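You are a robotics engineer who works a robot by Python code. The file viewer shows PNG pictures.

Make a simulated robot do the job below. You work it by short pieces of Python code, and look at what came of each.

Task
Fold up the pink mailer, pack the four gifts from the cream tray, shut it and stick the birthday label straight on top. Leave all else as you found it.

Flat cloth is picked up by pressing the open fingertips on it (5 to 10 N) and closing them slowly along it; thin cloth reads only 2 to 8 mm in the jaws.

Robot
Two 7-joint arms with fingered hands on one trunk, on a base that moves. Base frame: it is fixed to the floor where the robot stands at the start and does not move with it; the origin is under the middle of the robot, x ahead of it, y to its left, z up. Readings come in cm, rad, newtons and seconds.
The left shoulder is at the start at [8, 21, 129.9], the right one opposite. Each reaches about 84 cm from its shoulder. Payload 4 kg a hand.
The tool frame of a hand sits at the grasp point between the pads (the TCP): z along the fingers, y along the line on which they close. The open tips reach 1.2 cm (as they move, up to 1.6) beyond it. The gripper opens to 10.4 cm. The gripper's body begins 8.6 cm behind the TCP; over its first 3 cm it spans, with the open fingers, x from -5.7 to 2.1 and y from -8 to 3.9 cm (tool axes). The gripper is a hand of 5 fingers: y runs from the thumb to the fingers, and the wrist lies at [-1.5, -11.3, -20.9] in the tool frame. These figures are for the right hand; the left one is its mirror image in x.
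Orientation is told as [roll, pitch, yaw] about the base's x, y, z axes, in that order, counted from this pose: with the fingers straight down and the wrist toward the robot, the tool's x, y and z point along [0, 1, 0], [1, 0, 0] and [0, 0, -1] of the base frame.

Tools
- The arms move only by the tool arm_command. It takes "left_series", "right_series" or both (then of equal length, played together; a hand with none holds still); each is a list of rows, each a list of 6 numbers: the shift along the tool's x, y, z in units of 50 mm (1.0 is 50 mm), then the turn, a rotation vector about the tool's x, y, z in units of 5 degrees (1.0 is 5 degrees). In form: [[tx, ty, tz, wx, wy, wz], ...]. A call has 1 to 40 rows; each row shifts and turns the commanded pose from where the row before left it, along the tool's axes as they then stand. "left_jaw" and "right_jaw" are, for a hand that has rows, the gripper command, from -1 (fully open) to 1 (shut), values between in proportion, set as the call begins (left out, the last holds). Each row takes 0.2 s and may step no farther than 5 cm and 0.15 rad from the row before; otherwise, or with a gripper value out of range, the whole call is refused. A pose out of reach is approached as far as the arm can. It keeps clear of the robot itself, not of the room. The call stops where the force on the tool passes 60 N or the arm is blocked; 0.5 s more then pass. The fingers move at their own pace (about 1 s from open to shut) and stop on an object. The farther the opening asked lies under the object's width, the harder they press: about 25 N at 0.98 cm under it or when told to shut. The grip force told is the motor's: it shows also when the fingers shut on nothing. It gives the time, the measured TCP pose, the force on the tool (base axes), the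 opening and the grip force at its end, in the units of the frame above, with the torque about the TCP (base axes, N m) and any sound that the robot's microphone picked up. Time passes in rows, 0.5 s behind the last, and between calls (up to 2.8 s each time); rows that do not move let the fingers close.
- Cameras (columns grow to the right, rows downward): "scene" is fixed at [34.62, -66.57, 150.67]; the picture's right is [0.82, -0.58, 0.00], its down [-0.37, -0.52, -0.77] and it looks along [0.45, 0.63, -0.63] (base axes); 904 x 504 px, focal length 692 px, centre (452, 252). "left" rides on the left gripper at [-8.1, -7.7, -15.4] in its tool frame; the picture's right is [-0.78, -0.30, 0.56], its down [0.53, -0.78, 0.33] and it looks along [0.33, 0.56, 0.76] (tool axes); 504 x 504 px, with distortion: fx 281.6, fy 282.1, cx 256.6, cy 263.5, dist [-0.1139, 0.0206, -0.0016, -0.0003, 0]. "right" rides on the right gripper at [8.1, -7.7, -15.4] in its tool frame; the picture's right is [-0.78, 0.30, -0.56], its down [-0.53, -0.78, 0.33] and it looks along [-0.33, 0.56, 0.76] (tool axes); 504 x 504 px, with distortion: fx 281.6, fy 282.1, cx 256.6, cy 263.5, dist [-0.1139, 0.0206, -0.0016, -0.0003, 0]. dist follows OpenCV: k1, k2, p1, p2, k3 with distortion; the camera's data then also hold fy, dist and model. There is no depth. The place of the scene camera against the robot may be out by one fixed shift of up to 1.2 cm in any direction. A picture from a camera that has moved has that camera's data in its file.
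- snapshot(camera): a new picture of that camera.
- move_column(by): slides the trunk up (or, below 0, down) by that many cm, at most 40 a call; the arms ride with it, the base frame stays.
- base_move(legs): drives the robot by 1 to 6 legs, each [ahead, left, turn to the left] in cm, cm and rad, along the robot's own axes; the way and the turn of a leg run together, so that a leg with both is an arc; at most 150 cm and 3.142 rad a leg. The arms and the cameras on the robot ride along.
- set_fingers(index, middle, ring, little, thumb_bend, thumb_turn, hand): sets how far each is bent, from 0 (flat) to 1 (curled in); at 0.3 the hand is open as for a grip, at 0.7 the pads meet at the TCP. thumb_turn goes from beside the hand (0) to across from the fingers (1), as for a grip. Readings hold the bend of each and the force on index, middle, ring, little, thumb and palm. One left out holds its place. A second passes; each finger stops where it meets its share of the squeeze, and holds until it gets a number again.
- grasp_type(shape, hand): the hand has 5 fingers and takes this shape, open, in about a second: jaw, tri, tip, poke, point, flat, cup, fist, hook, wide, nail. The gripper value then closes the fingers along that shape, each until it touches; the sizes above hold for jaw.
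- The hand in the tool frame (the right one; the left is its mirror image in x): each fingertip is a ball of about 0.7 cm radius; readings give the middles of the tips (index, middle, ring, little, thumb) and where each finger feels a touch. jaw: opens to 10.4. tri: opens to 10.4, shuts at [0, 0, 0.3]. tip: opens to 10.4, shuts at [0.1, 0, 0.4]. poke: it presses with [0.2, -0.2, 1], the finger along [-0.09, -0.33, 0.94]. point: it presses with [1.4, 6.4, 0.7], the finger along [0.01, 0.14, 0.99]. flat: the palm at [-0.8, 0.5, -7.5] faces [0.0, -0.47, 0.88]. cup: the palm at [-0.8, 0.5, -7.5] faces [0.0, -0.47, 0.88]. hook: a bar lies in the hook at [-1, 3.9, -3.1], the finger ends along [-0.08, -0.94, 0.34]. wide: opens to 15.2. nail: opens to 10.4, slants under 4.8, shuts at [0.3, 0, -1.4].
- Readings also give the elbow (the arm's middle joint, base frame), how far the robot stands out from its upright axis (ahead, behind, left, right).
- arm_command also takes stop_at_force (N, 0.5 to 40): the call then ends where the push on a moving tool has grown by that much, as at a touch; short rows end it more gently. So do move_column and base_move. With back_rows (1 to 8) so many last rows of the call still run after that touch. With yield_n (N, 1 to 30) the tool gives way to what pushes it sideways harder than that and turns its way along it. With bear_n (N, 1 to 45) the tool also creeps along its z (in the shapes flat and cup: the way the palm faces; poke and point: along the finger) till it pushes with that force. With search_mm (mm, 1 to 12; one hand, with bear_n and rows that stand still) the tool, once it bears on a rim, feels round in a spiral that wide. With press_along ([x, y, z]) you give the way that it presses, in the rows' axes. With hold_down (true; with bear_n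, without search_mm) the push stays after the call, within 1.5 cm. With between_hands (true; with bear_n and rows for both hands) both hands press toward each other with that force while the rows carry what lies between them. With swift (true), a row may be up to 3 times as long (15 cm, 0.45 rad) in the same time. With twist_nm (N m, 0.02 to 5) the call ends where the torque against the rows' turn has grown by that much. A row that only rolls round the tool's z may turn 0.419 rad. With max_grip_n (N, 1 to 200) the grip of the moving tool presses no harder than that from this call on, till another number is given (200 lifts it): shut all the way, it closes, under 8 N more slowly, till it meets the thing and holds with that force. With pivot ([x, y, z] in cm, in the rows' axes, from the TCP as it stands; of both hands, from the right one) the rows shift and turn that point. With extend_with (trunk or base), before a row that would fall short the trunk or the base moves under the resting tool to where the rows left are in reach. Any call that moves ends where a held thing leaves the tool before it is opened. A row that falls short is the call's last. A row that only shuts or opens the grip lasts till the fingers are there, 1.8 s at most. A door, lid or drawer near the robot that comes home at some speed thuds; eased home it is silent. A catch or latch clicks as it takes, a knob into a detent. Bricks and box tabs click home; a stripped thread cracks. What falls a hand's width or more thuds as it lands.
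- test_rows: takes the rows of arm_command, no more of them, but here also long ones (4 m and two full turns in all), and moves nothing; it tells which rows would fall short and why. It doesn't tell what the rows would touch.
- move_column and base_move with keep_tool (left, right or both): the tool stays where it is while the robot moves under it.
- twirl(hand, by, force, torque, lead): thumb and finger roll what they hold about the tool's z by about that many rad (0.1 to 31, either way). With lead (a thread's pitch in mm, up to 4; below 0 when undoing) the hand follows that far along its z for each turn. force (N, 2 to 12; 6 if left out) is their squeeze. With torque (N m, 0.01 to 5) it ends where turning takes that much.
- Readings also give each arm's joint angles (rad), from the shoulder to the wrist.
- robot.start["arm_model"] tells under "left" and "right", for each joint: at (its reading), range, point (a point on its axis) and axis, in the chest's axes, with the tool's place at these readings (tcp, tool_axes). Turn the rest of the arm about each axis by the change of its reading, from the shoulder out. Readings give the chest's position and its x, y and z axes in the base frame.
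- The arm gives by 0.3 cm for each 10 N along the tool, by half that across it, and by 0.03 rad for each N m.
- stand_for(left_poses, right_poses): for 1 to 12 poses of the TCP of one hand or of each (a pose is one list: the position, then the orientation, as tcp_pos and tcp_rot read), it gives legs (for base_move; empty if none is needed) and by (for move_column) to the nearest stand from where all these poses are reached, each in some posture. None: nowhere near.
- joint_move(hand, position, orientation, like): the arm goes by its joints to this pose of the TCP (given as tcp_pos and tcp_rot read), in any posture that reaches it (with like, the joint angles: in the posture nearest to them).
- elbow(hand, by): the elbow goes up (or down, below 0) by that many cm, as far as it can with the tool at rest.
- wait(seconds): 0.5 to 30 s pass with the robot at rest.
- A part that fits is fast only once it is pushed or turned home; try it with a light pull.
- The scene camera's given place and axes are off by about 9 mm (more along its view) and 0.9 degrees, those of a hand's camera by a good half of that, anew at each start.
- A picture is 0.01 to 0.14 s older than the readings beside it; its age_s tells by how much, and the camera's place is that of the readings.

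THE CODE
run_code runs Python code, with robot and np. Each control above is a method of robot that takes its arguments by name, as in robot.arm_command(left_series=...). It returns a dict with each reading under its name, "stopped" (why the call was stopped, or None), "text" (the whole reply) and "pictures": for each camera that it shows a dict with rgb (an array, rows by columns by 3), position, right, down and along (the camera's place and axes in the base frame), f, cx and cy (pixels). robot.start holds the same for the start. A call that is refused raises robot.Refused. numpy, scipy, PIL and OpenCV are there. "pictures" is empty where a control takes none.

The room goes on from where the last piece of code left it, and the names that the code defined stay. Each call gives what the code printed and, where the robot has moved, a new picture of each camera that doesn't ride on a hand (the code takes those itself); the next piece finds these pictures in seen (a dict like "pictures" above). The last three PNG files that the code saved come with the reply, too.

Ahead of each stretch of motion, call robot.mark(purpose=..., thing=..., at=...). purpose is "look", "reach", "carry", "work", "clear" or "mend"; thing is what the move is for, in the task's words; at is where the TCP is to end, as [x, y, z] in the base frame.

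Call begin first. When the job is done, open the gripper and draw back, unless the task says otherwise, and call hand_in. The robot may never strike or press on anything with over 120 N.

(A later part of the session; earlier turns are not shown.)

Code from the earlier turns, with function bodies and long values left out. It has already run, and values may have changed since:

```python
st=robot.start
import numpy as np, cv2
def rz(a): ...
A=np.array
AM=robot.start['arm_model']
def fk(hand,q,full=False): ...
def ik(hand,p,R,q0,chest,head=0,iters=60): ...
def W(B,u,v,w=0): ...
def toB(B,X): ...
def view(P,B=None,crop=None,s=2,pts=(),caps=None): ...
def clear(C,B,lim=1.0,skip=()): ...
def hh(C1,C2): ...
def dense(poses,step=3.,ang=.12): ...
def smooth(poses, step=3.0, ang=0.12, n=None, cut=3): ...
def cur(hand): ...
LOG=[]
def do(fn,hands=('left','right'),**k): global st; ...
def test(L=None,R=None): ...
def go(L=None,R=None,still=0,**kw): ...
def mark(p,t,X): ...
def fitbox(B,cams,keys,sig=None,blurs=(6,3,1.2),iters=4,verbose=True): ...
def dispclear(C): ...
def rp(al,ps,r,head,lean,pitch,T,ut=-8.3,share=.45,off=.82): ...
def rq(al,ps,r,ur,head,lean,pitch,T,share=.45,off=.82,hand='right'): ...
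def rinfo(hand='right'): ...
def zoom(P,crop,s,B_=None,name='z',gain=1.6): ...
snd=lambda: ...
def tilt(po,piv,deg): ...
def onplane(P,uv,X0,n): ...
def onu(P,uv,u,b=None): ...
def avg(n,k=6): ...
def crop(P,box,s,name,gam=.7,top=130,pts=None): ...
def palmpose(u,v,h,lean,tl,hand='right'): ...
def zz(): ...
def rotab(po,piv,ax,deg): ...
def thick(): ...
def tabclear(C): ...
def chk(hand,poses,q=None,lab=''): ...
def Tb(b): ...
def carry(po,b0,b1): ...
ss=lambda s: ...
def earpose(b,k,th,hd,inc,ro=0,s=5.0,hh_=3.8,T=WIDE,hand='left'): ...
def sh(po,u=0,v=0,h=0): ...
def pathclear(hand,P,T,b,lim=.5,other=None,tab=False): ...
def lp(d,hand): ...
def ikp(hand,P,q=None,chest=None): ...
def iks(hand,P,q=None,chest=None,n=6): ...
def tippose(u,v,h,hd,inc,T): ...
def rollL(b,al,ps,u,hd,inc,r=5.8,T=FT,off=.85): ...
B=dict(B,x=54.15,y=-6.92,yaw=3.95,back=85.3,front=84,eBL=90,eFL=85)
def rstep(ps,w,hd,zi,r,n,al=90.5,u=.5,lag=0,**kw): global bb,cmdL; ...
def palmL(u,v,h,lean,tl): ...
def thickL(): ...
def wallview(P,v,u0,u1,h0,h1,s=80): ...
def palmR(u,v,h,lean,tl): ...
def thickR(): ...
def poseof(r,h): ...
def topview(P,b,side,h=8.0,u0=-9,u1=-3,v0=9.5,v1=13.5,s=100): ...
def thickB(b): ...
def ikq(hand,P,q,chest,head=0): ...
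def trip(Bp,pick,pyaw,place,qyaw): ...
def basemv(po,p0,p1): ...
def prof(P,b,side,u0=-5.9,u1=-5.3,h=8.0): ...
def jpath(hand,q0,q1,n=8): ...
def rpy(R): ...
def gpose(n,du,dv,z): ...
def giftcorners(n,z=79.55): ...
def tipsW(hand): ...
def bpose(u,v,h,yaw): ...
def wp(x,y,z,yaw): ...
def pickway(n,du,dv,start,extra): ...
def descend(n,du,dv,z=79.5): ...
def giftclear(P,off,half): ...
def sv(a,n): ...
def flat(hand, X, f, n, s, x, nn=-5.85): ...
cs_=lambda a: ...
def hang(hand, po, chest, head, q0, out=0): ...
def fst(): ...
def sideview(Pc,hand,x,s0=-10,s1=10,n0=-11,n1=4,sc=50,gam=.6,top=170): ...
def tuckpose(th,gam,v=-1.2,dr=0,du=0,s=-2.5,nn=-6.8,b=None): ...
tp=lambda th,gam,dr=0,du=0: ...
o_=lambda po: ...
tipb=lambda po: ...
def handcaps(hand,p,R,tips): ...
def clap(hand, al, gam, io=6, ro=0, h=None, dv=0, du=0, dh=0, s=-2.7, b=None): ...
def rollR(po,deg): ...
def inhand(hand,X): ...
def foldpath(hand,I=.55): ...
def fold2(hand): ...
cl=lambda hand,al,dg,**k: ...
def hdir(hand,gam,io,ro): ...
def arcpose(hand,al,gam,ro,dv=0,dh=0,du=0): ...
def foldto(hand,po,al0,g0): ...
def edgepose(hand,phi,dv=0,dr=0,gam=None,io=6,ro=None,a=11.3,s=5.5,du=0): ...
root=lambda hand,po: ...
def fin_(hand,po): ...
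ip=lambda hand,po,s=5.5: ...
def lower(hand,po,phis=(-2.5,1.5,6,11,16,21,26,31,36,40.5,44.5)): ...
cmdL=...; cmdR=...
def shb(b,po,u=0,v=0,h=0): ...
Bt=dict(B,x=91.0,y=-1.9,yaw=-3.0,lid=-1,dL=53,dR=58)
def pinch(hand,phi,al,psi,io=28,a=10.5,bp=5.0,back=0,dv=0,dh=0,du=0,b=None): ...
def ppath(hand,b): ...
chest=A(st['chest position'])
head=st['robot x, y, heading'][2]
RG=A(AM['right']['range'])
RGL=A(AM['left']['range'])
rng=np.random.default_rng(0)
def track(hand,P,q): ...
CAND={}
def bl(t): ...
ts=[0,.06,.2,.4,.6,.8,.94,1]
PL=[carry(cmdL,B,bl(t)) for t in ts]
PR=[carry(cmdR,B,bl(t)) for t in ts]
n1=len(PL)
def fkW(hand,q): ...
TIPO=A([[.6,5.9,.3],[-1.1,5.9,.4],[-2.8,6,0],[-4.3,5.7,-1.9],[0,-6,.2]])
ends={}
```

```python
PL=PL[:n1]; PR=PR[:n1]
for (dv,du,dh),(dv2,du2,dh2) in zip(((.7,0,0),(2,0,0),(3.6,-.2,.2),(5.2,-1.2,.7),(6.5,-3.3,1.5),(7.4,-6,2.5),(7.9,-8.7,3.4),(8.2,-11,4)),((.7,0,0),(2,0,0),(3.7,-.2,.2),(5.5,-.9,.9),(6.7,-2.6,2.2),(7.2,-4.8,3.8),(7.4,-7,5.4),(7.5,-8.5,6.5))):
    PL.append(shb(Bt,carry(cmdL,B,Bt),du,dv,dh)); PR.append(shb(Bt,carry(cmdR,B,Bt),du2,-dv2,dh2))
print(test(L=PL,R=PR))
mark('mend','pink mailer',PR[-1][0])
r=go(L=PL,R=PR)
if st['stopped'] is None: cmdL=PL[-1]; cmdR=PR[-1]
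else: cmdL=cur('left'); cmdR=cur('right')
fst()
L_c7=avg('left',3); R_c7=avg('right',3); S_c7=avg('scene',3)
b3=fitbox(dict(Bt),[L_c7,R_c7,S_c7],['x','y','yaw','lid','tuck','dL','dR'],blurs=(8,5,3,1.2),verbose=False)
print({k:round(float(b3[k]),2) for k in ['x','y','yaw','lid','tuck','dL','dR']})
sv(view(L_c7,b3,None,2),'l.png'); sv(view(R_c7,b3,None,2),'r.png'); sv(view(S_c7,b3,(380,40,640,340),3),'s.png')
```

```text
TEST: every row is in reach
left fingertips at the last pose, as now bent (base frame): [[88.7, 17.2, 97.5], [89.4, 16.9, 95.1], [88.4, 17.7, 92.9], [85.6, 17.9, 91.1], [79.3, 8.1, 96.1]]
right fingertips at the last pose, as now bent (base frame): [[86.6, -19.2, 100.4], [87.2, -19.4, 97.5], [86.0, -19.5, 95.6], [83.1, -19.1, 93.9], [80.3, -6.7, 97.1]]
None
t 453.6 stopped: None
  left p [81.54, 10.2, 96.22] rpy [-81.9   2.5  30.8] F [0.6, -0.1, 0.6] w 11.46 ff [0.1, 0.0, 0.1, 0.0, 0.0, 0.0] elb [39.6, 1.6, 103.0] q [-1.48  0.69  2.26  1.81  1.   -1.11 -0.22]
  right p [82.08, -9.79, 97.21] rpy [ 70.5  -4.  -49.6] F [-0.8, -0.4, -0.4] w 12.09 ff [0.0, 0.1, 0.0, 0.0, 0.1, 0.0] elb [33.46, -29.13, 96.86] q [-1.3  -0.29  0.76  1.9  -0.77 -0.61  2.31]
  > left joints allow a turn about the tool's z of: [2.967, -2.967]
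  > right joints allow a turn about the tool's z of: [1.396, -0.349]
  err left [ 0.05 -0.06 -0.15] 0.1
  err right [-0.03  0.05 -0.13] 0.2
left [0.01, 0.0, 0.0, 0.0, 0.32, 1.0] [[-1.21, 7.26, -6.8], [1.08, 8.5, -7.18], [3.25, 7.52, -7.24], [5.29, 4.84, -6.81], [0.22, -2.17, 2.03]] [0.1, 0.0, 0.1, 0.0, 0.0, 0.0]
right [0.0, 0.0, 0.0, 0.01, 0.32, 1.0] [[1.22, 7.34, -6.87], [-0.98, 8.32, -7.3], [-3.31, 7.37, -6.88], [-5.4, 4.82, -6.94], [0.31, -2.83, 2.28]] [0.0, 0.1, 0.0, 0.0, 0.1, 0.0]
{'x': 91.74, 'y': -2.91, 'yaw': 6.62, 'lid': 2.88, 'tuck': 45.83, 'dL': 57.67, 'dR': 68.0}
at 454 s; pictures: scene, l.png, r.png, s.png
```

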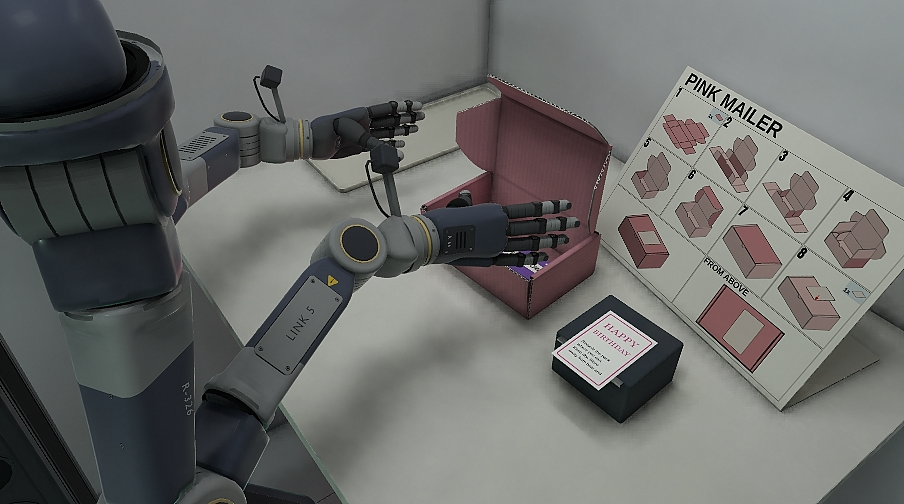

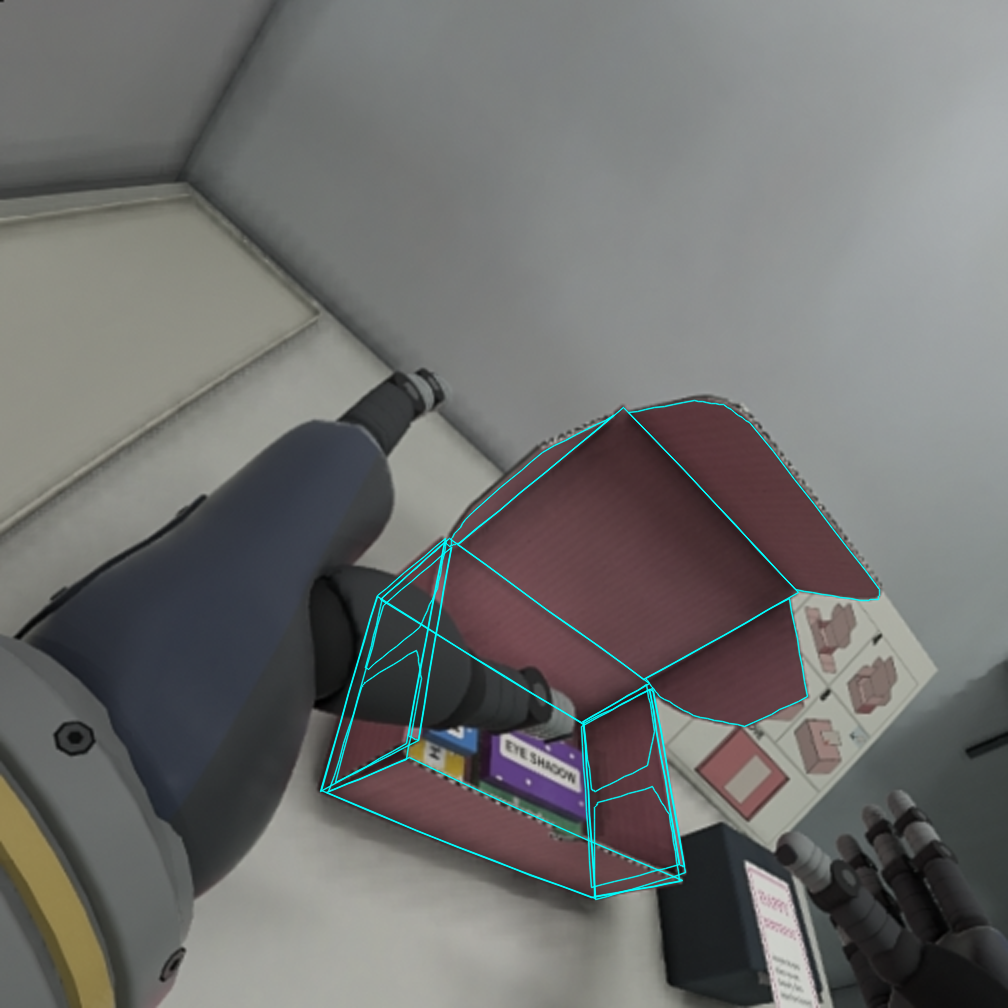

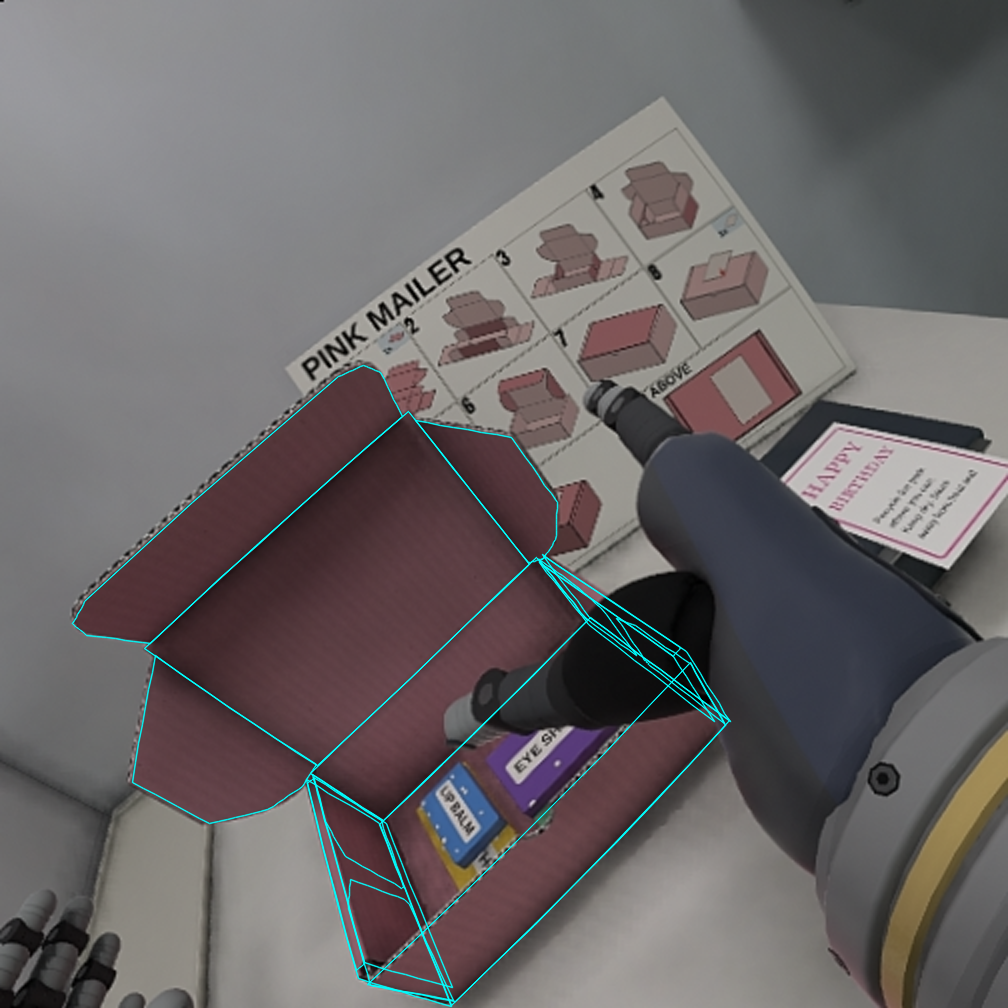

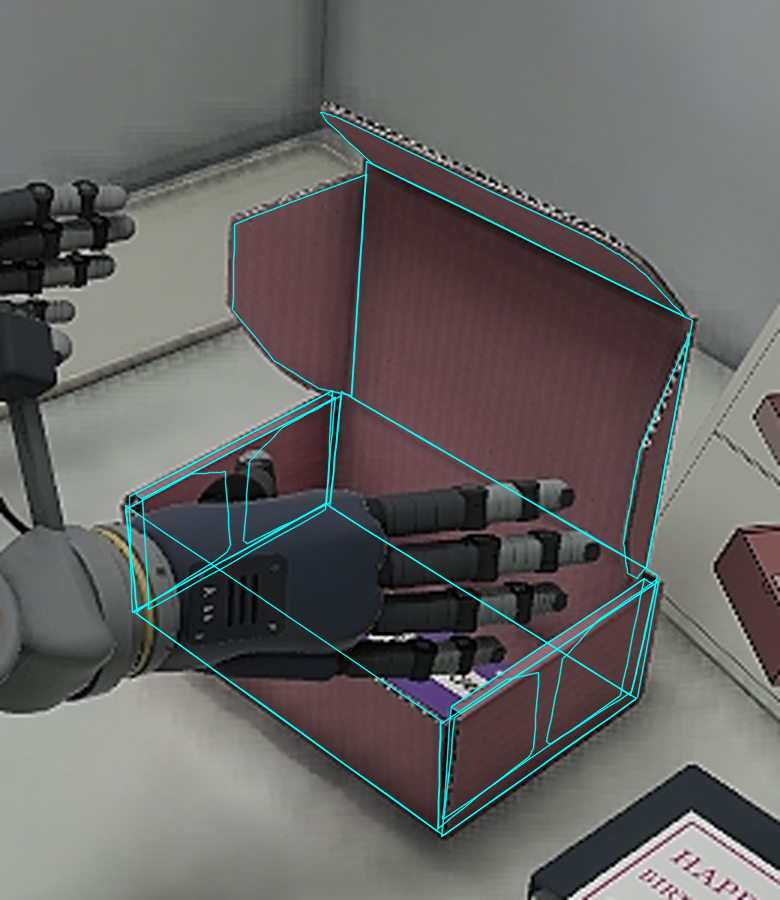

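```python
B.update({k:float(b3[k]) for k in ['x','y','yaw','lid','tuck','dL','dR']})
mark('reach','pink mailer dust flaps',pinch('right',-.6,68,23)[0])
r=do('grasp_type',hands=('left',),shape='tip',hand='left')
r=do('grasp_type',hands=('right',),shape='tip',hand='right')
for h_ in ('left','right'): print(st[h_+'_bend'],st[h_+'_fingertips'])
cmdL=cur('left'); cmdR=cur('right')
ends={}
for hand,al,ps in (('left',B['dL'],31),('right',B['dR'],23)):
    q0=A(st[hand+'_joint angles'])
    tg=pinch(hand,-.6,al,ps,back=9)
    qt=ik(hand,tg[0],tg[1],A([.2,.12,-.35,1.9,-.32,-.88,1.62]),chest,head,150)[0]
    ends[hand]=(cur(hand),tg,q0,qt)
for hand,oth in (('left',ends['right'][0]),('right',ends['left'][1])):
    _,tg,q0,qt=ends[hand]; print(hand,np.round(q0,2),np.round(qt,2))
    oh='right' if hand=='left' else 'left'
    for t in np.linspace(0,1,9):
        po=fkW(hand,q0+(qt-q0)*t); C=handcaps(hand,*po,TIPO)
        print('  ',np.round(toB(B,po[0]),1),np.round(po[1][:,2],2),clear(C,B,2.5),dispclear(C)[0],hh(C,handcaps(oh,*oth,TIPO)))
```

```text
t 454.5 stopped: None
  left p [81.46, 10.14, 96.17] rpy [-81.9   2.5  30.8] F [-0.1, 0.6, 0.8] w 9.99 ff [0.0, 0.0, 0.1, 0.0, 0.0, 0.1] elb [39.56, 1.77, 102.76] q [-1.48  0.69  2.26  1.81  1.   -1.11 -0.22]
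t 455.4 stopped: None
  right p [82.14, -9.69, 97.33] rpy [ 70.5  -4.  -49.6] F [-0.2, -0.2, 0.6] w 9.46 ff [0.0, 0.0, 0.0, 0.0, 0.1, 0.0] elb [33.46, -29.13, 96.86] q [-1.3  -0.29  0.76  1.9  -0.77 -0.61  2.31]
[0.31, 0.93, 0.95, 0.96, 0.15, 0.98] [[-0.05, 5.82, 0.32], [0.89, -0.43, -4.66], [2.54, -0.77, -5.5], [3.71, -0.79, -6.15], [-0.11, -5.92, 0.1]]
[0.31, 0.92, 0.93, 0.92, 0.32, 0.97] [[-0.04, 5.81, 0.19], [-0.88, -0.4, -4.49], [-2.5, -0.71, -5.06], [-3.74, -0.75, -5.61], [0.06, -5.92, 0.24]]
left [-1.48  0.69  2.26  1.81  1.   -1.11 -0.22] [ 0.02  0.1  -0.45  1.91 -0.73 -1.08  2.02]
   [-8.9 14.1 18.2] [ 0.5  -0.85 -0.14] [] 32.2 (10.5, 'thumb3', 'thumb3')
   [-5.  13.4 21.9] [ 0.45 -0.87 -0.18] [('dL', 'mid3', 1.63)] 33.4 (10.9, 'thumb3', 'thumb3')
   [-2.2 13.5 24.2] [ 0.44 -0.86 -0.26] [('dL', 'ring3', 2.02)] 34.7 (12.7, 'thumb3', 'thumb3')
   [-0.4 14.1 25.1] [ 0.46 -0.81 -0.37] [] 35.6 (14.3, 'thumb3', 'thumb3')
   [ 0.7 15.  25.1] [ 0.51 -0.72 -0.47] [] 35.9 (15.3, 'thumb3', 'thumb3')
   [ 0.9 16.  24.5] [ 0.58 -0.62 -0.53] [] 35.8 (15.7, 'thumb3', 'thumb3')
   [ 0.4 16.4 23.6] [ 0.65 -0.52 -0.56] [] 35.2 (15.2, 'thumb3', 'thumb3')
   [-0.9 16.  22.9] [ 0.72 -0.44 -0.54] [] 34.0 (13.8, 'thumb3', 'thumb3')
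   [-3.1 14.4 22.6] [ 0.78 -0.41 -0.47] [] 32.2 (11.2, 'thumb3', 'thumb3')
right [-1.3  -0.29  0.76  1.9  -0.77 -0.61  2.31] [ 0.24  0.12 -0.32  1.88 -0.3  -0.85  1.59]
   [-10.6  -5.7  19.2] [ 0.73  0.6  -0.33] [] 10.7 (13.7, 'thumb3', 'thumb3')
   [-10.7  -6.9  18. ] [ 0.74  0.56 -0.37] [] 9.1 (14.7, 'thumb3', 'thumb3')
   [-10.5  -7.8  17.5] [ 0.75  0.53 -0.39] [] 8.0 (15.3, 'thumb3', 'thumb3')
   [-9.9 -8.8 17.5] [ 0.76  0.51 -0.4 ] [] 7.4 (15.7, 'thumb3', 'thumb3')
   [ -9.1 -10.   18.1] [ 0.77  0.49 -0.41] [] 7.3 (16.2, 'thumb3', 'thumb3')
   [ -8.1 -11.5  19. ] [ 0.77  0.47 -0.42] [] 7.7 (17.2, 'thumb3', 'thumb3')
   [ -7.1 -13.4  20.2] [ 0.78  0.45 -0.43] [] 8.8 (18.7, 'thumb3', 'thumb3')
   [ -6.3 -15.7  21.4] [ 0.79  0.43 -0.45] [] 10.3 (20.7, 'thumb3', 'thumb3')
   [ -5.8 -18.4  22.6] [ 0.79  0.4  -0.47] [] 11.7 (23.3, 'thumb3', 'thumb3')
at 456 s; pictures: scene
```

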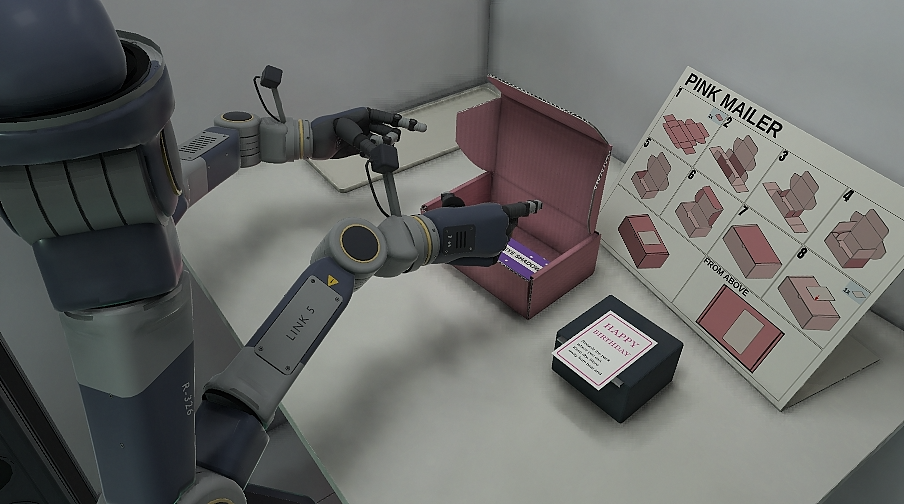

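```python
for hand in ('left','right'):
    _,tg,q0,qt=ends[hand]
    mark('reach','pink mailer dust flaps',tg[0])
    r=do('joint_move',hands=(hand,),hand=hand,position=[float(x) for x in tg[0]],orientation=[float(x) for x in rpy(tg[1])],like=[float(x) for x in qt])
    print(np.round(cur(hand)[0]-tg[0],2))
cmdL=ends['left'][1]; cmdR=ends['right'][1]
L_c7=avg('left',3); R_c7=avg('right',3); S_c7=avg('scene',3)
for cams in ([L_c7,R_c7,S_c7],[L_c7],[R_c7],[S_c7]):
    b2=fitbox(dict(B),cams,['x','y','yaw','lid','tuck','dL','dR'],blurs=(3,1.2),verbose=False)
    print({k:round(float(b2[k]),2) for k in ['x','y','yaw','lid','tuck','dL','dR']})
    if len(cams)==3: b3=b2
sv(view(L_c7,b3,None,2),'l.png'); sv(view(R_c7,b3,None,2),'r.png')
for h_ in ('left','right'): print(st[h_+'_bend'],st[h_+'_fingertips'])
```

```text
t 463.9 stopped: None
  left p [86.36, 13.93, 100.76] rpy [-61.7   0.1  65.8] F [0.2, -1.1, -0.2] w 9.81 ff [0.0, 0.1, 0.0, 0.0, 0.0, 0.0] elb [37.67, -1.84, 107.31] q [ 1.58 -0.92 -1.3   1.95 -0.57 -0.44  0.93]
[-0.01 -0.02  0.  ]
t 467.9 stopped: None
  right p [89.34, -18.87, 100.77] rpy [ 62.    0.3 -60.2] F [0.1, 1.3, 0.0] w 9.14 ff [0.1, 0.1, 0.0, 0.0, 0.0, 0.0] elb [40.34, -21.17, 95.27] q [ 0.15  0.15 -0.29  1.86 -0.3  -0.86  1.61]
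[ 0.12 -0.03  0.01]
{'x': 92.61, 'y': -4.49, 'yaw': 6.12, 'lid': 7.23, 'tuck': 50.92, 'dL': 36.51, 'dR': 61.42}
{'x': 92.16, 'y': -3.29, 'yaw': 4.83, 'lid': 8.93, 'tuck': 46.75, 'dL': 44.93, 'dR': 69.2}
{'x': 90.94, 'y': -4.96, 'yaw': 7.1, 'lid': 9.96, 'tuck': 38.48, 'dL': 48.17, 'dR': 59.13}
{'x': 92.64, 'y': -4.7, 'yaw': 6.35, 'lid': 7.67, 'tuck': 43.68, 'dL': 45.94, 'dR': 68.0}
[0.3, 0.93, 0.95, 0.96, 0.35, 0.97] [[-0.05, 5.82, 0.32], [0.89, -0.43, -4.66], [2.54, -0.77, -5.5], [3.71, -0.79, -6.15], [-0.11, -5.92, 0.1]]
[0.31, 0.93, 0.95, 0.96, 0.33, 0.97] [[0.01, 5.77, 0.22], [-0.82, -0.44, -4.78], [-2.5, -0.81, -5.55], [-3.55, -0.84, -6.19], [0.06, -5.92, 0.24]]
at 469 s; pictures: scene, l.png, r.png
```

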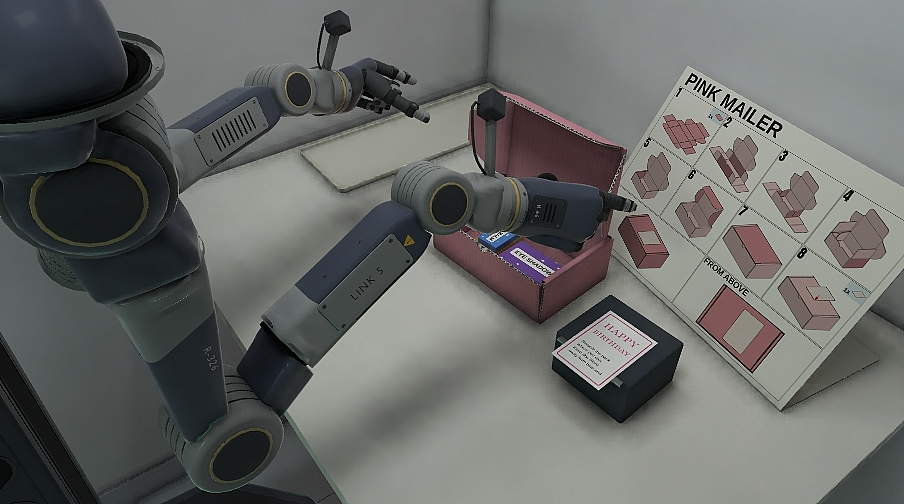

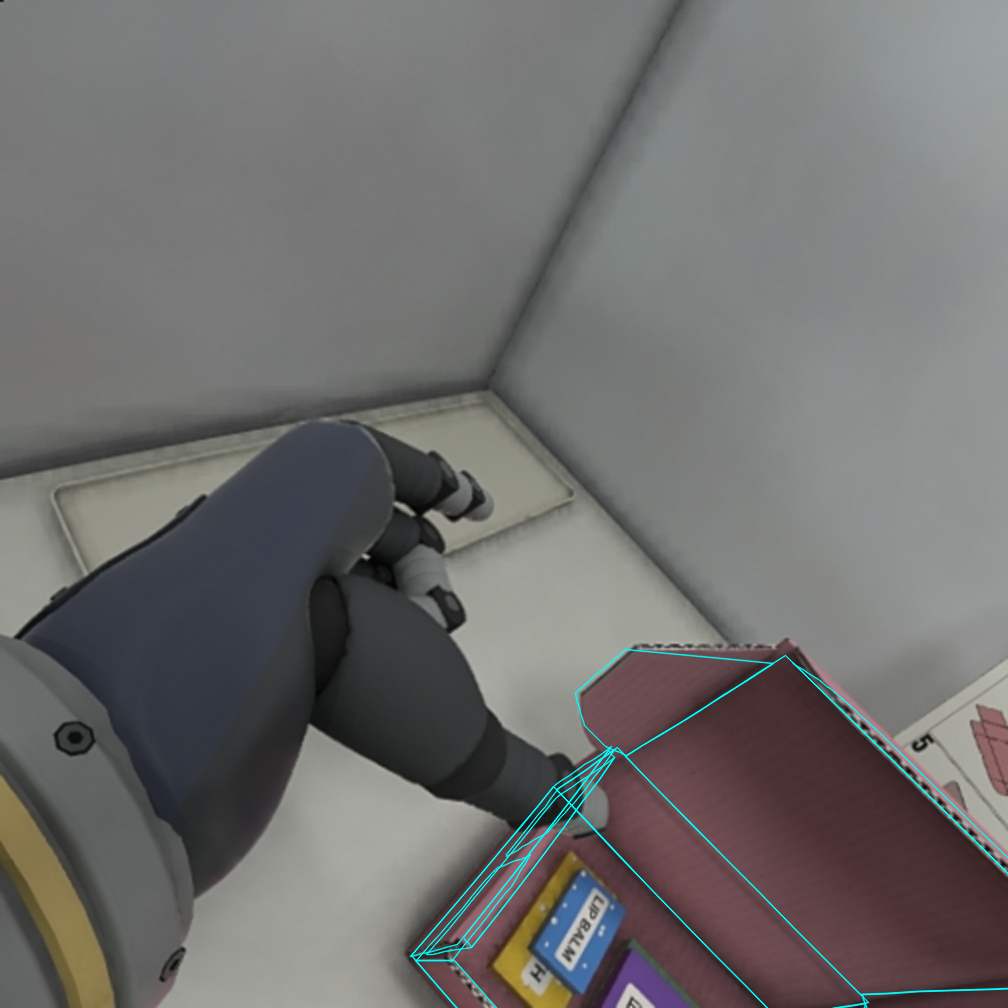

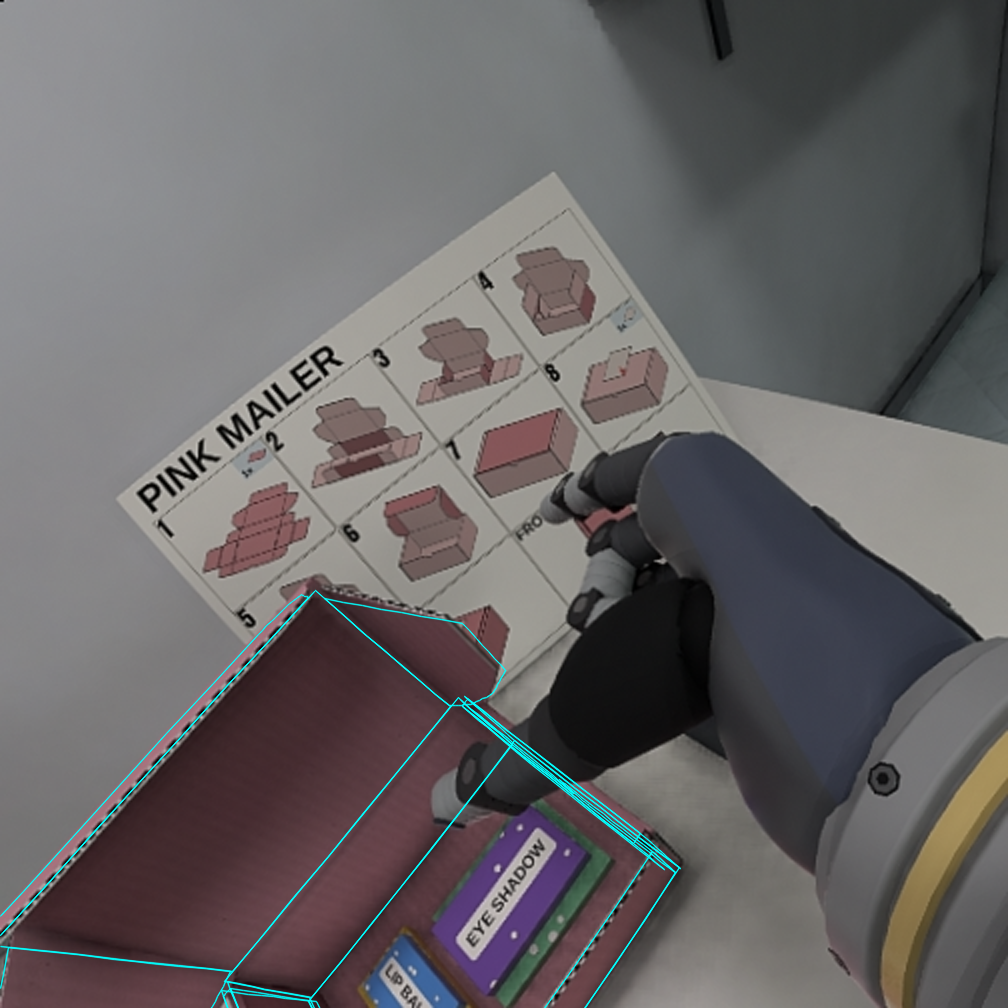

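```python
print(type(LOG[-2]), str(LOG[-2])[:1500])
print(st['chest position'], st['robot x, y, heading'])
L_c7=avg('left',4); R_c7=avg('right',4); S_c7=avg('scene',4)
b=dict(B,x=93.3,y=-4.6,yaw=5.5,lid=4,dL=50,dR=68)
for cams in ([L_c7,R_c7,S_c7],[L_c7,R_c7],[S_c7]):
    b2=fitbox(dict(b),cams,['x','y','yaw','lid','tuck','dL','dR'],blurs=(8,5,3,1.2),verbose=False)
    print({k:round(float(b2[k]),2) for k in ['x','y','yaw','lid','tuck','dL','dR']})
    if len(cams)==3: b3=b2
sv(view(L_c7,b3,(180,280,504,504),3),'l.png'); sv(view(R_c7,b3,(0,270,360,504),3),'r.png'); sv(view(S_c7,b3,(400,60,680,340),3),'s.png')
```

```text
<class 'tuple'> ('joint_move', {'hand': 'left', 'position': [86.36567630316924, 13.953465693412596, 100.75840386623138], 'orientation': [-1.0821041362364843, 0.0, 1.1452260105846113], 'like': [0.016558670667176024, 0.10003518719543673, -0.44531655895958167, 1.9064022569066115, -0.7288015308688546, -1.0770627226119562, 2.0199117584104176]}, {'stopped': None, 'text': 'time_s: 463.9\nleft_tcp_pos: [86.36, 13.93, 100.76]\nleft_tcp_rot: [-1.076, 0.002, 1.148]\nleft_ft_force: [0.2, -1.1, -0.2]\nleft_wrist_torque: [0.01, -0.03, 0.01]\nleft_gripper_width: 9.81\nleft_finger_force: 0.1\nleft_shape: tip\nleft_bend: [0.3, 0.93, 0.95, 0.96, 0.35, 0.97]\nleft_finger forces: [0.0, 0.1, 0.0, 0.0, 0.0, 0.0]\nleft_fingertips: [[-0.05, 5.82, 0.32], [0.89, -0.43, -4.66], [2.54, -0.77, -5.5], [3.71, -0.79, -6.15], [-0.11, -5.92, 0.1]]\nleft_joint angles: [1.585, -0.918, -1.302, 1.953, -0.567, -0.44, 0.93]\nleft_elbow: [37.67, -1.84, 107.31]\nright_tcp_pos: [82.15, -9.71, 97.33]\nright_tcp_rot: [1.23, -0.069, -0.865]\nright_ft_force: [-0.6, 0.2, -0.3]\nright_wrist_torque: [0.03, -0.01, 0.01]\nright_gripper_width: 9.14\nright_finger_force: 0.1\nright_shape: tip\nright_bend: [0.31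, 0.93, 0.95, 0.96, 0.33, 0.97]\nright_finger forces: [0.0, 0.0, 0.1, 0.0, 0.0, 0.1]\nright_fingertips: [[0.01, 5.77, 0.22], [-0.82, -0.44, -4.78], [-2.5, -0.81, -5.55], [-3.55, -0.84, -6.19], [0.06, -5.92, 0.24]]\nright_joint angles: [-1.299, -0.291, 0.768, 1.906, -0.763, -0.609, 2.3]\nright_elbow: [33.38, -29.29, 96.67]\ntrunk travel lef
[31.39, 1.28, 125.07] [30.92, 1.4, -0.054]
{'x': 92.62, 'y': -4.68, 'yaw': 6.51, 'lid': 8.91, 'tuck': 47.74, 'dL': 31.66, 'dR': 56.24}
{'x': 91.78, 'y': -4.47, 'yaw': 5.91, 'lid': 4.47, 'tuck': 53.66, 'dL': 37.06, 'dR': 53.04}
{'x': 92.66, 'y': -4.68, 'yaw': 6.29, 'lid': 7.06, 'tuck': 45.13, 'dL': 43.42, 'dR': 68.0}
at 473 s; pictures: l.png, r.png, s.png
```

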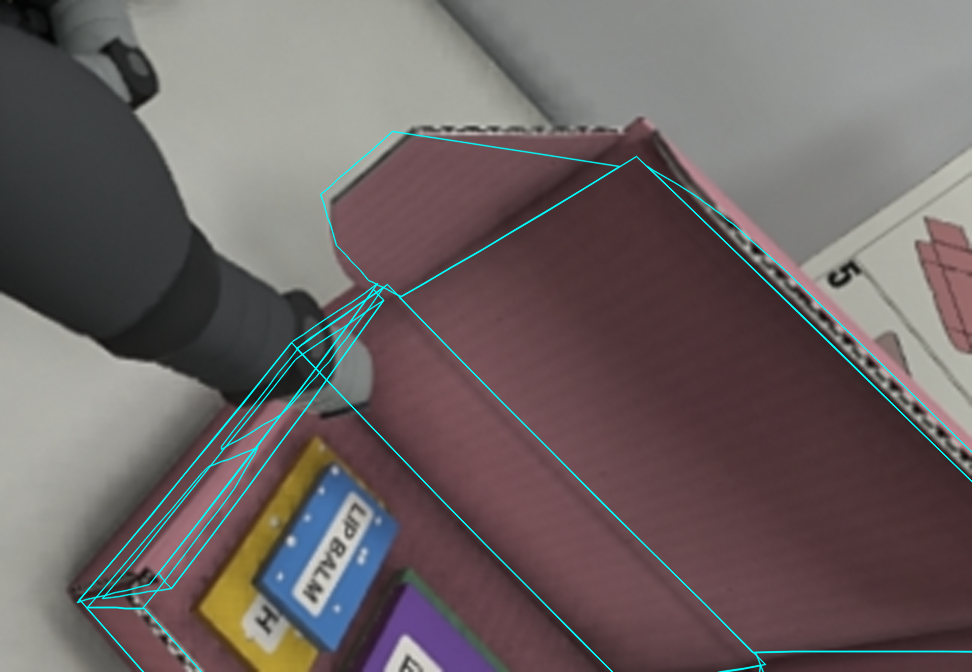

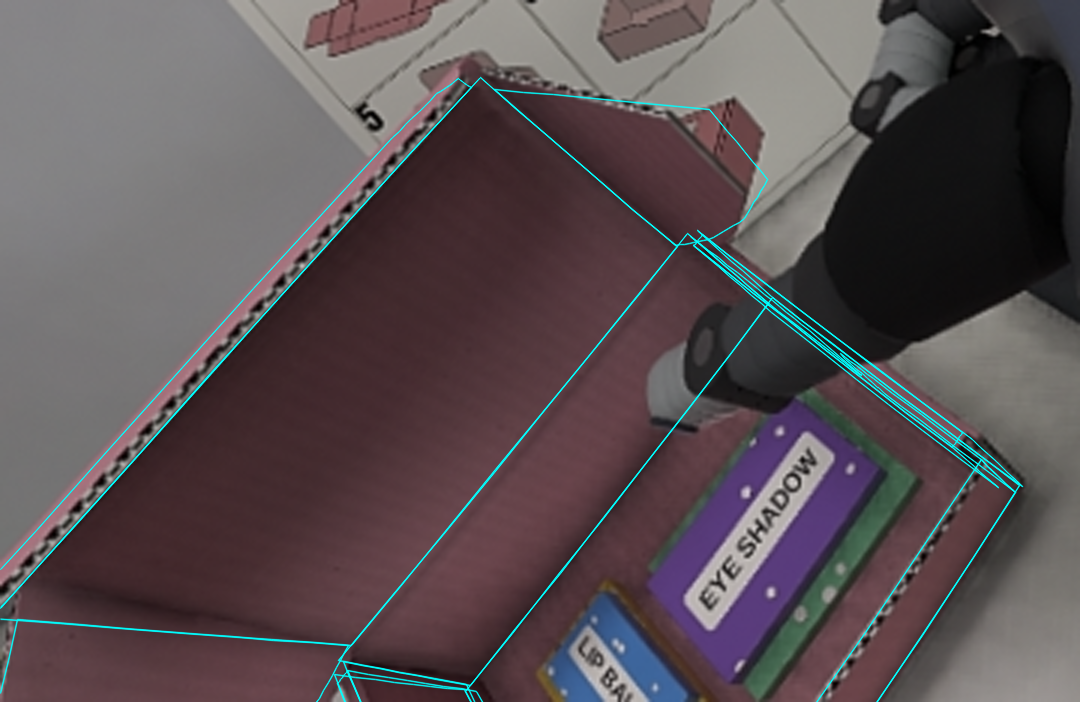

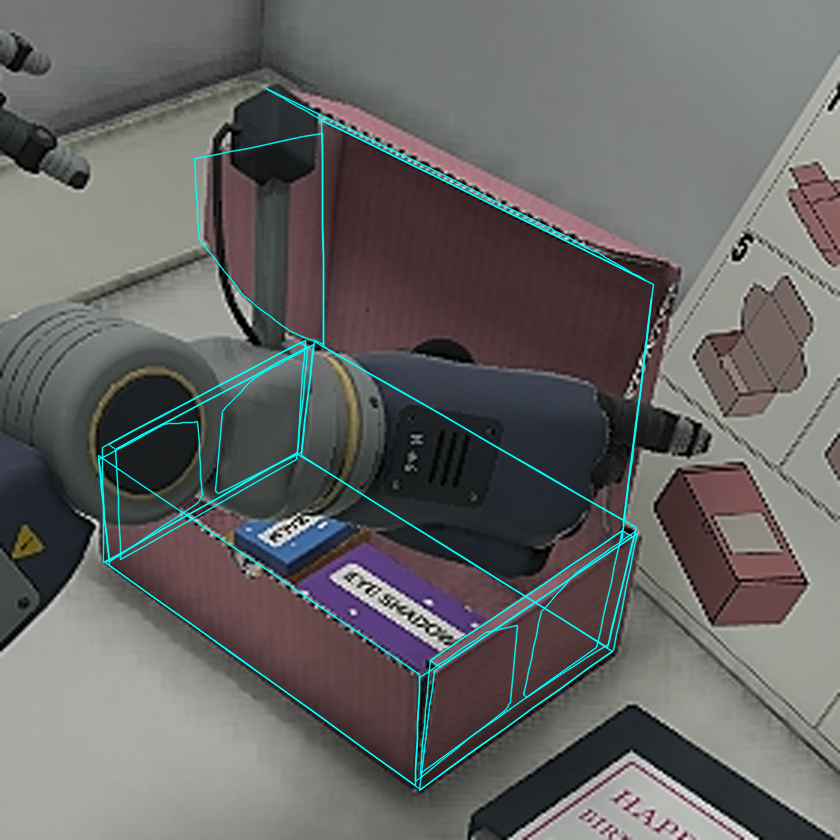

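```python
print(LOG[-2][2]['text'][-700:])
L_c7=avg('left',4); R_c7=avg('right',4); S_c7=avg('scene',4)
for t0 in (62,72):
    b=dict(B,x=92.7,y=-4.6,yaw=6.2,lid=1,dL=58,dR=68,tuck=t0)
    b2=fitbox(dict(b),[L_c7,R_c7,S_c7],['x','y','yaw','lid','tuck','dL','dR'],blurs=(3,1.2),verbose=False)
    print({k:round(float(b2[k]),2) for k in ['x','y','yaw','lid','tuck','dL','dR']})
    if t0==62: b3=b2
sv(view(L_c7,b3,(180,280,504,504),3),'l.png'); sv(view(R_c7,b3,(0,270,360,504),3),'r.png'); sv(view(S_c7,b3,(400,60,680,340),3),'s.png')
```

```text
0.3]
right_wrist_torque: [0.03, -0.01, 0.01]
right_gripper_width: 9.14
right_finger_force: 0.1
right_shape: tip
right_bend: [0.31, 0.93, 0.95, 0.96, 0.33, 0.97]
right_finger forces: [0.0, 0.0, 0.1, 0.0, 0.0, 0.1]
right_fingertips: [[0.01, 5.77, 0.22], [-0.82, -0.44, -4.78], [-2.5, -0.81, -5.55], [-3.55, -0.84, -6.19], [0.06, -5.92, 0.24]]
right_joint angles: [-1.299, -0.291, 0.768, 1.906, -0.763, -0.609, 2.3]
right_elbow: [33.38, -29.29, 96.67]
trunk travel left (down, up): [-62.6, 21.4]
robot x, y, heading: [30.92, 1.4, -0.054]
stands out: [57.7, 27.0, 28.4, 37.2]
chest position: [31.36, 1.27, 125.03]
chest axes: [[0.9986, -0.0536, -0.0015], [0.0536, 0.9986, 0.0007], [0.0015, -0.0008, 1.0]]
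{'x': 92.61, 'y': -4.63, 'yaw': 6.02, 'lid': 3.95, 'tuck': 57.61, 'dL': 41.62, 'dR': 65.97}
{'x': 92.6, 'y': -4.63, 'yaw': 6.18, 'lid': 3.64, 'tuck': 58.22, 'dL': 41.92, 'dR': 66.06}
at 477 s; pictures: l.png, r.png, s.png
```

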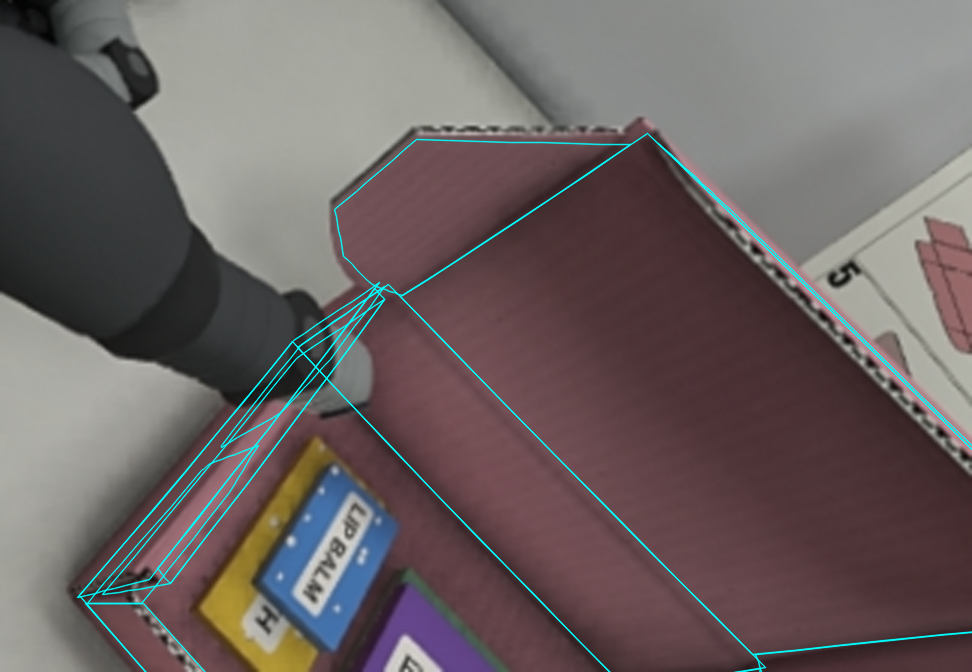

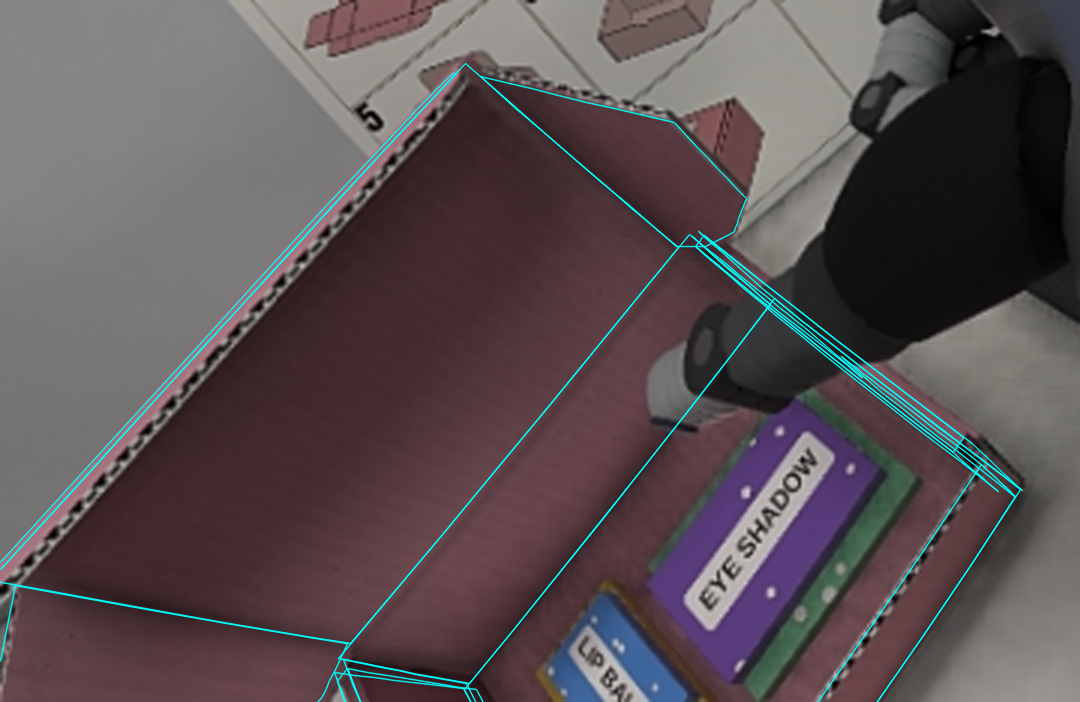

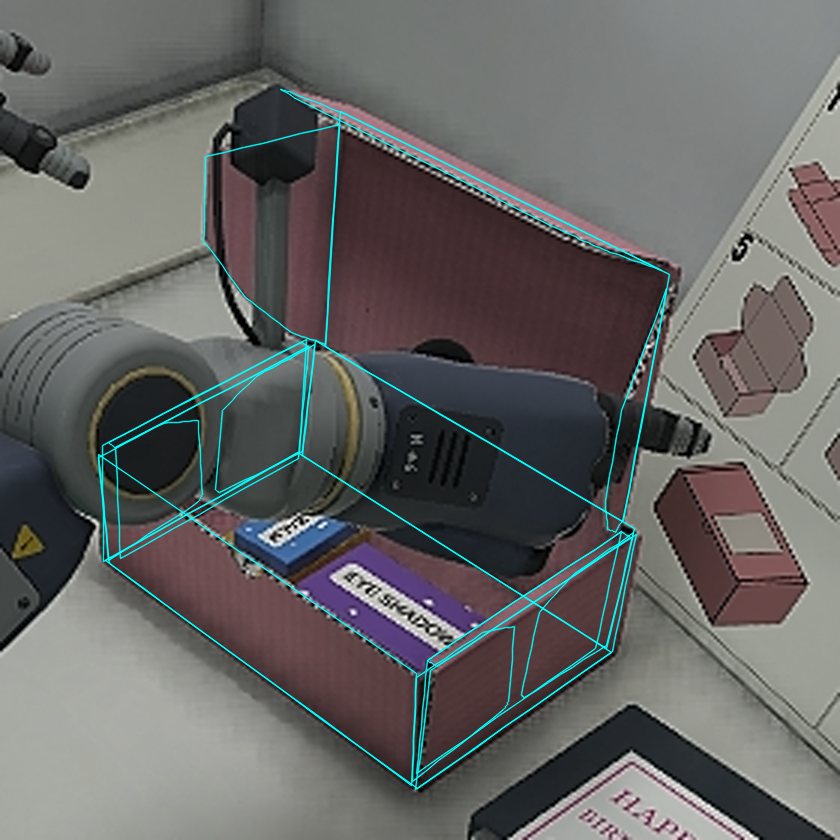

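```python
B.update(x=92.6,y=-4.63,yaw=6.1,lid=3.5,tuck=59,dL=42,dR=66)
mark('mend','left elbow',cur('left')[0])
r=do('elbow',hand='left',by=-13)
print(st['text'][-300:])
print(np.round(cmdL[0]-cur('left')[0],2),np.round(cmdR[0]-cur('right')[0],2))
```

```text
t 478.6 stopped: None
  left p [86.39, 14.15, 100.78] rpy [-61.9   0.2  65.9] F [0.6, 0.2, -0.9] w 9.81 ff [0.0, 0.0, 0.1, 0.0, 0.0, 0.0] elb [38.21, 17.91, 95.64] q [ 1.58 -0.17 -1.83  1.95 -0.78 -0.96  1.86]
  right p [89.24, -18.72, 100.75] rpy [ 61.9   0.3 -60.1] F [-0.8, 0.2, -0.6] w 9.14 ff [0.1, 0.0, 0.0, 0.1, 0.2, 0.0] elb [40.29, -21.1, 95.44] q [ 0.15  0.15 -0.29  1.86 -0.3  -0.86  1.61]
0.857, 1.607]
right_elbow: [40.29, -21.1, 95.44]
trunk travel left (down, up): [-62.6, 21.4]
robot x, y, heading: [30.92, 1.4, -0.054]
stands out: [63.5, 27.0, 27.5, 28.3]
chest position: [31.52, 1.45, 125.15]
chest axes: [[0.9986, -0.0536, -0.0019], [0.0536, 0.9986, -0.0003], [0.0019, 0.0002, 1.0]]
[-0.02 -0.2  -0.02] [-0.02 -0.12  0.01]
at 479 s; pictures: scene
```

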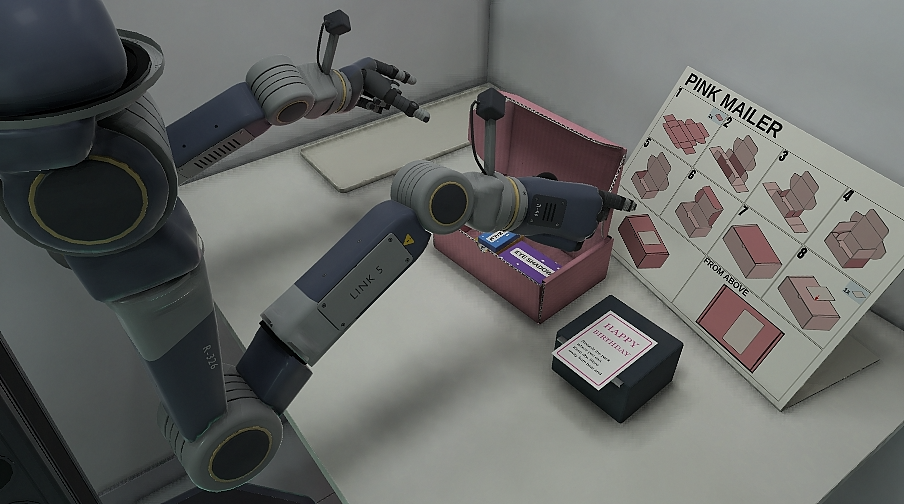

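```python
chest=A(st['chest position'])
B2=dict(B,x=92.6,y=-3.2,yaw=0.5)
def blend(b0,b1,t): return dict(b0,**{k:b0[k]+(b1[k]-b0[k])*t for k in ('x','y','yaw')})
def seq(hand,io=28):
    al0=B['dL'] if hand=='left' else B['dR']; ps0=40 if hand=='left' else 24
    P1=smooth([cur(hand),pinch(hand,0,al0,ps0,io,back=5),pinch(hand,0,al0,ps0,io)],2,.08)
    P2=[pinch(hand,0,al0+(95-al0)*t,ps0+(23-ps0)*t,io,b=blend(B,B2,t)) for t in np.linspace(0,1,8)[1:]]
    P3=[pinch(hand,p_,95,23,io,b=B2) for p_ in (4,9,14,19,24,29,34,39,43)]
    return P1,P2,P3
for hand in ('left','right'):
    P1,P2,P3=seq(hand); P=P1+P2+P3
    Qs,E,em=track(hand,P,A(st[hand+'_joint angles']))
    for i in sorted(set(list(range(0,len(P),3))+[len(P1)-1,len(P)-1])): print(hand,i,np.round(Qs[i],2),np.round(E[i]))
    print(em)
```

```text
left 0 [ 1.59 -0.26 -1.84  1.9  -0.8  -0.89  1.79] [38. 15. 96.]
left 3 [ 1.74 -0.46 -1.76  1.78 -0.57 -0.66  1.36] [40.  9. 98.]
left 6 [ 1.85 -0.78 -1.57  1.59 -0.35 -0.45  0.79] [ 43.   2. 104.]
left 8 [ 1.85 -0.81 -1.57  1.52 -0.37 -0.39  0.77] [ 43.   1. 105.]
left 9 [ 1.85 -0.82 -1.57  1.51 -0.49 -0.37  0.91] [ 43.   1. 105.]
left 12 [ 1.84 -0.91 -1.51  1.47 -0.93 -0.28  1.27] [ 44.  -1. 107.]
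left 15 [ 1.83 -1.01 -1.47  1.39 -1.62 -0.25  1.9 ] [ 44.  -3. 109.]
left 18 [ 1.75 -1.   -1.38  1.44 -1.7  -0.21  1.99] [ 42.  -3. 109.]
left 21 [ 1.67 -0.94 -1.33  1.46 -1.83 -0.2   2.2 ] [ 40.  -2. 108.]
left 24 [ 1.6  -0.84 -1.34  1.43 -1.88 -0.25  2.37] [ 38.  -0. 105.]
3.5018932606177855
right 0 [ 0.2   0.11 -0.25  1.89 -0.28 -0.85  1.57] [ 41. -20.  95.]
right 3 [ 0.19  0.2  -0.25  1.72 -0.29 -0.77  1.61] [ 43. -21.  95.]
right 6 [ 0.13  0.29 -0.26  1.54 -0.39 -0.71  1.74] [ 46. -21.  96.]
right 7 [ 0.12  0.3  -0.25  1.52 -0.4  -0.7   1.76] [ 46. -21.  96.]
right 9 [ 0.06  0.29 -0.25  1.53 -0.5  -0.74  1.86] [ 46. -20.  96.]
right 12 [-0.02  0.28 -0.24  1.54 -0.63 -0.81  2.  ] [ 46. -20.  96.]
right 15 [-0.08  0.26 -0.23  1.55 -0.71 -0.86  2.09] [ 45. -20.  96.]
right 18 [-0.09  0.16 -0.23  1.59 -0.77 -0.83  2.13] [ 42. -20.  95.]
right 21 [-0.1   0.09 -0.22  1.59 -0.84 -0.78  2.21] [ 40. -20.  95.]
right 23 [-0.11  0.05 -0.21  1.57 -0.9  -0.75  2.28] [ 39. -20.  95.]
0.027876407384903754
at 479 s; pictures: none, as the robot has not moved
```

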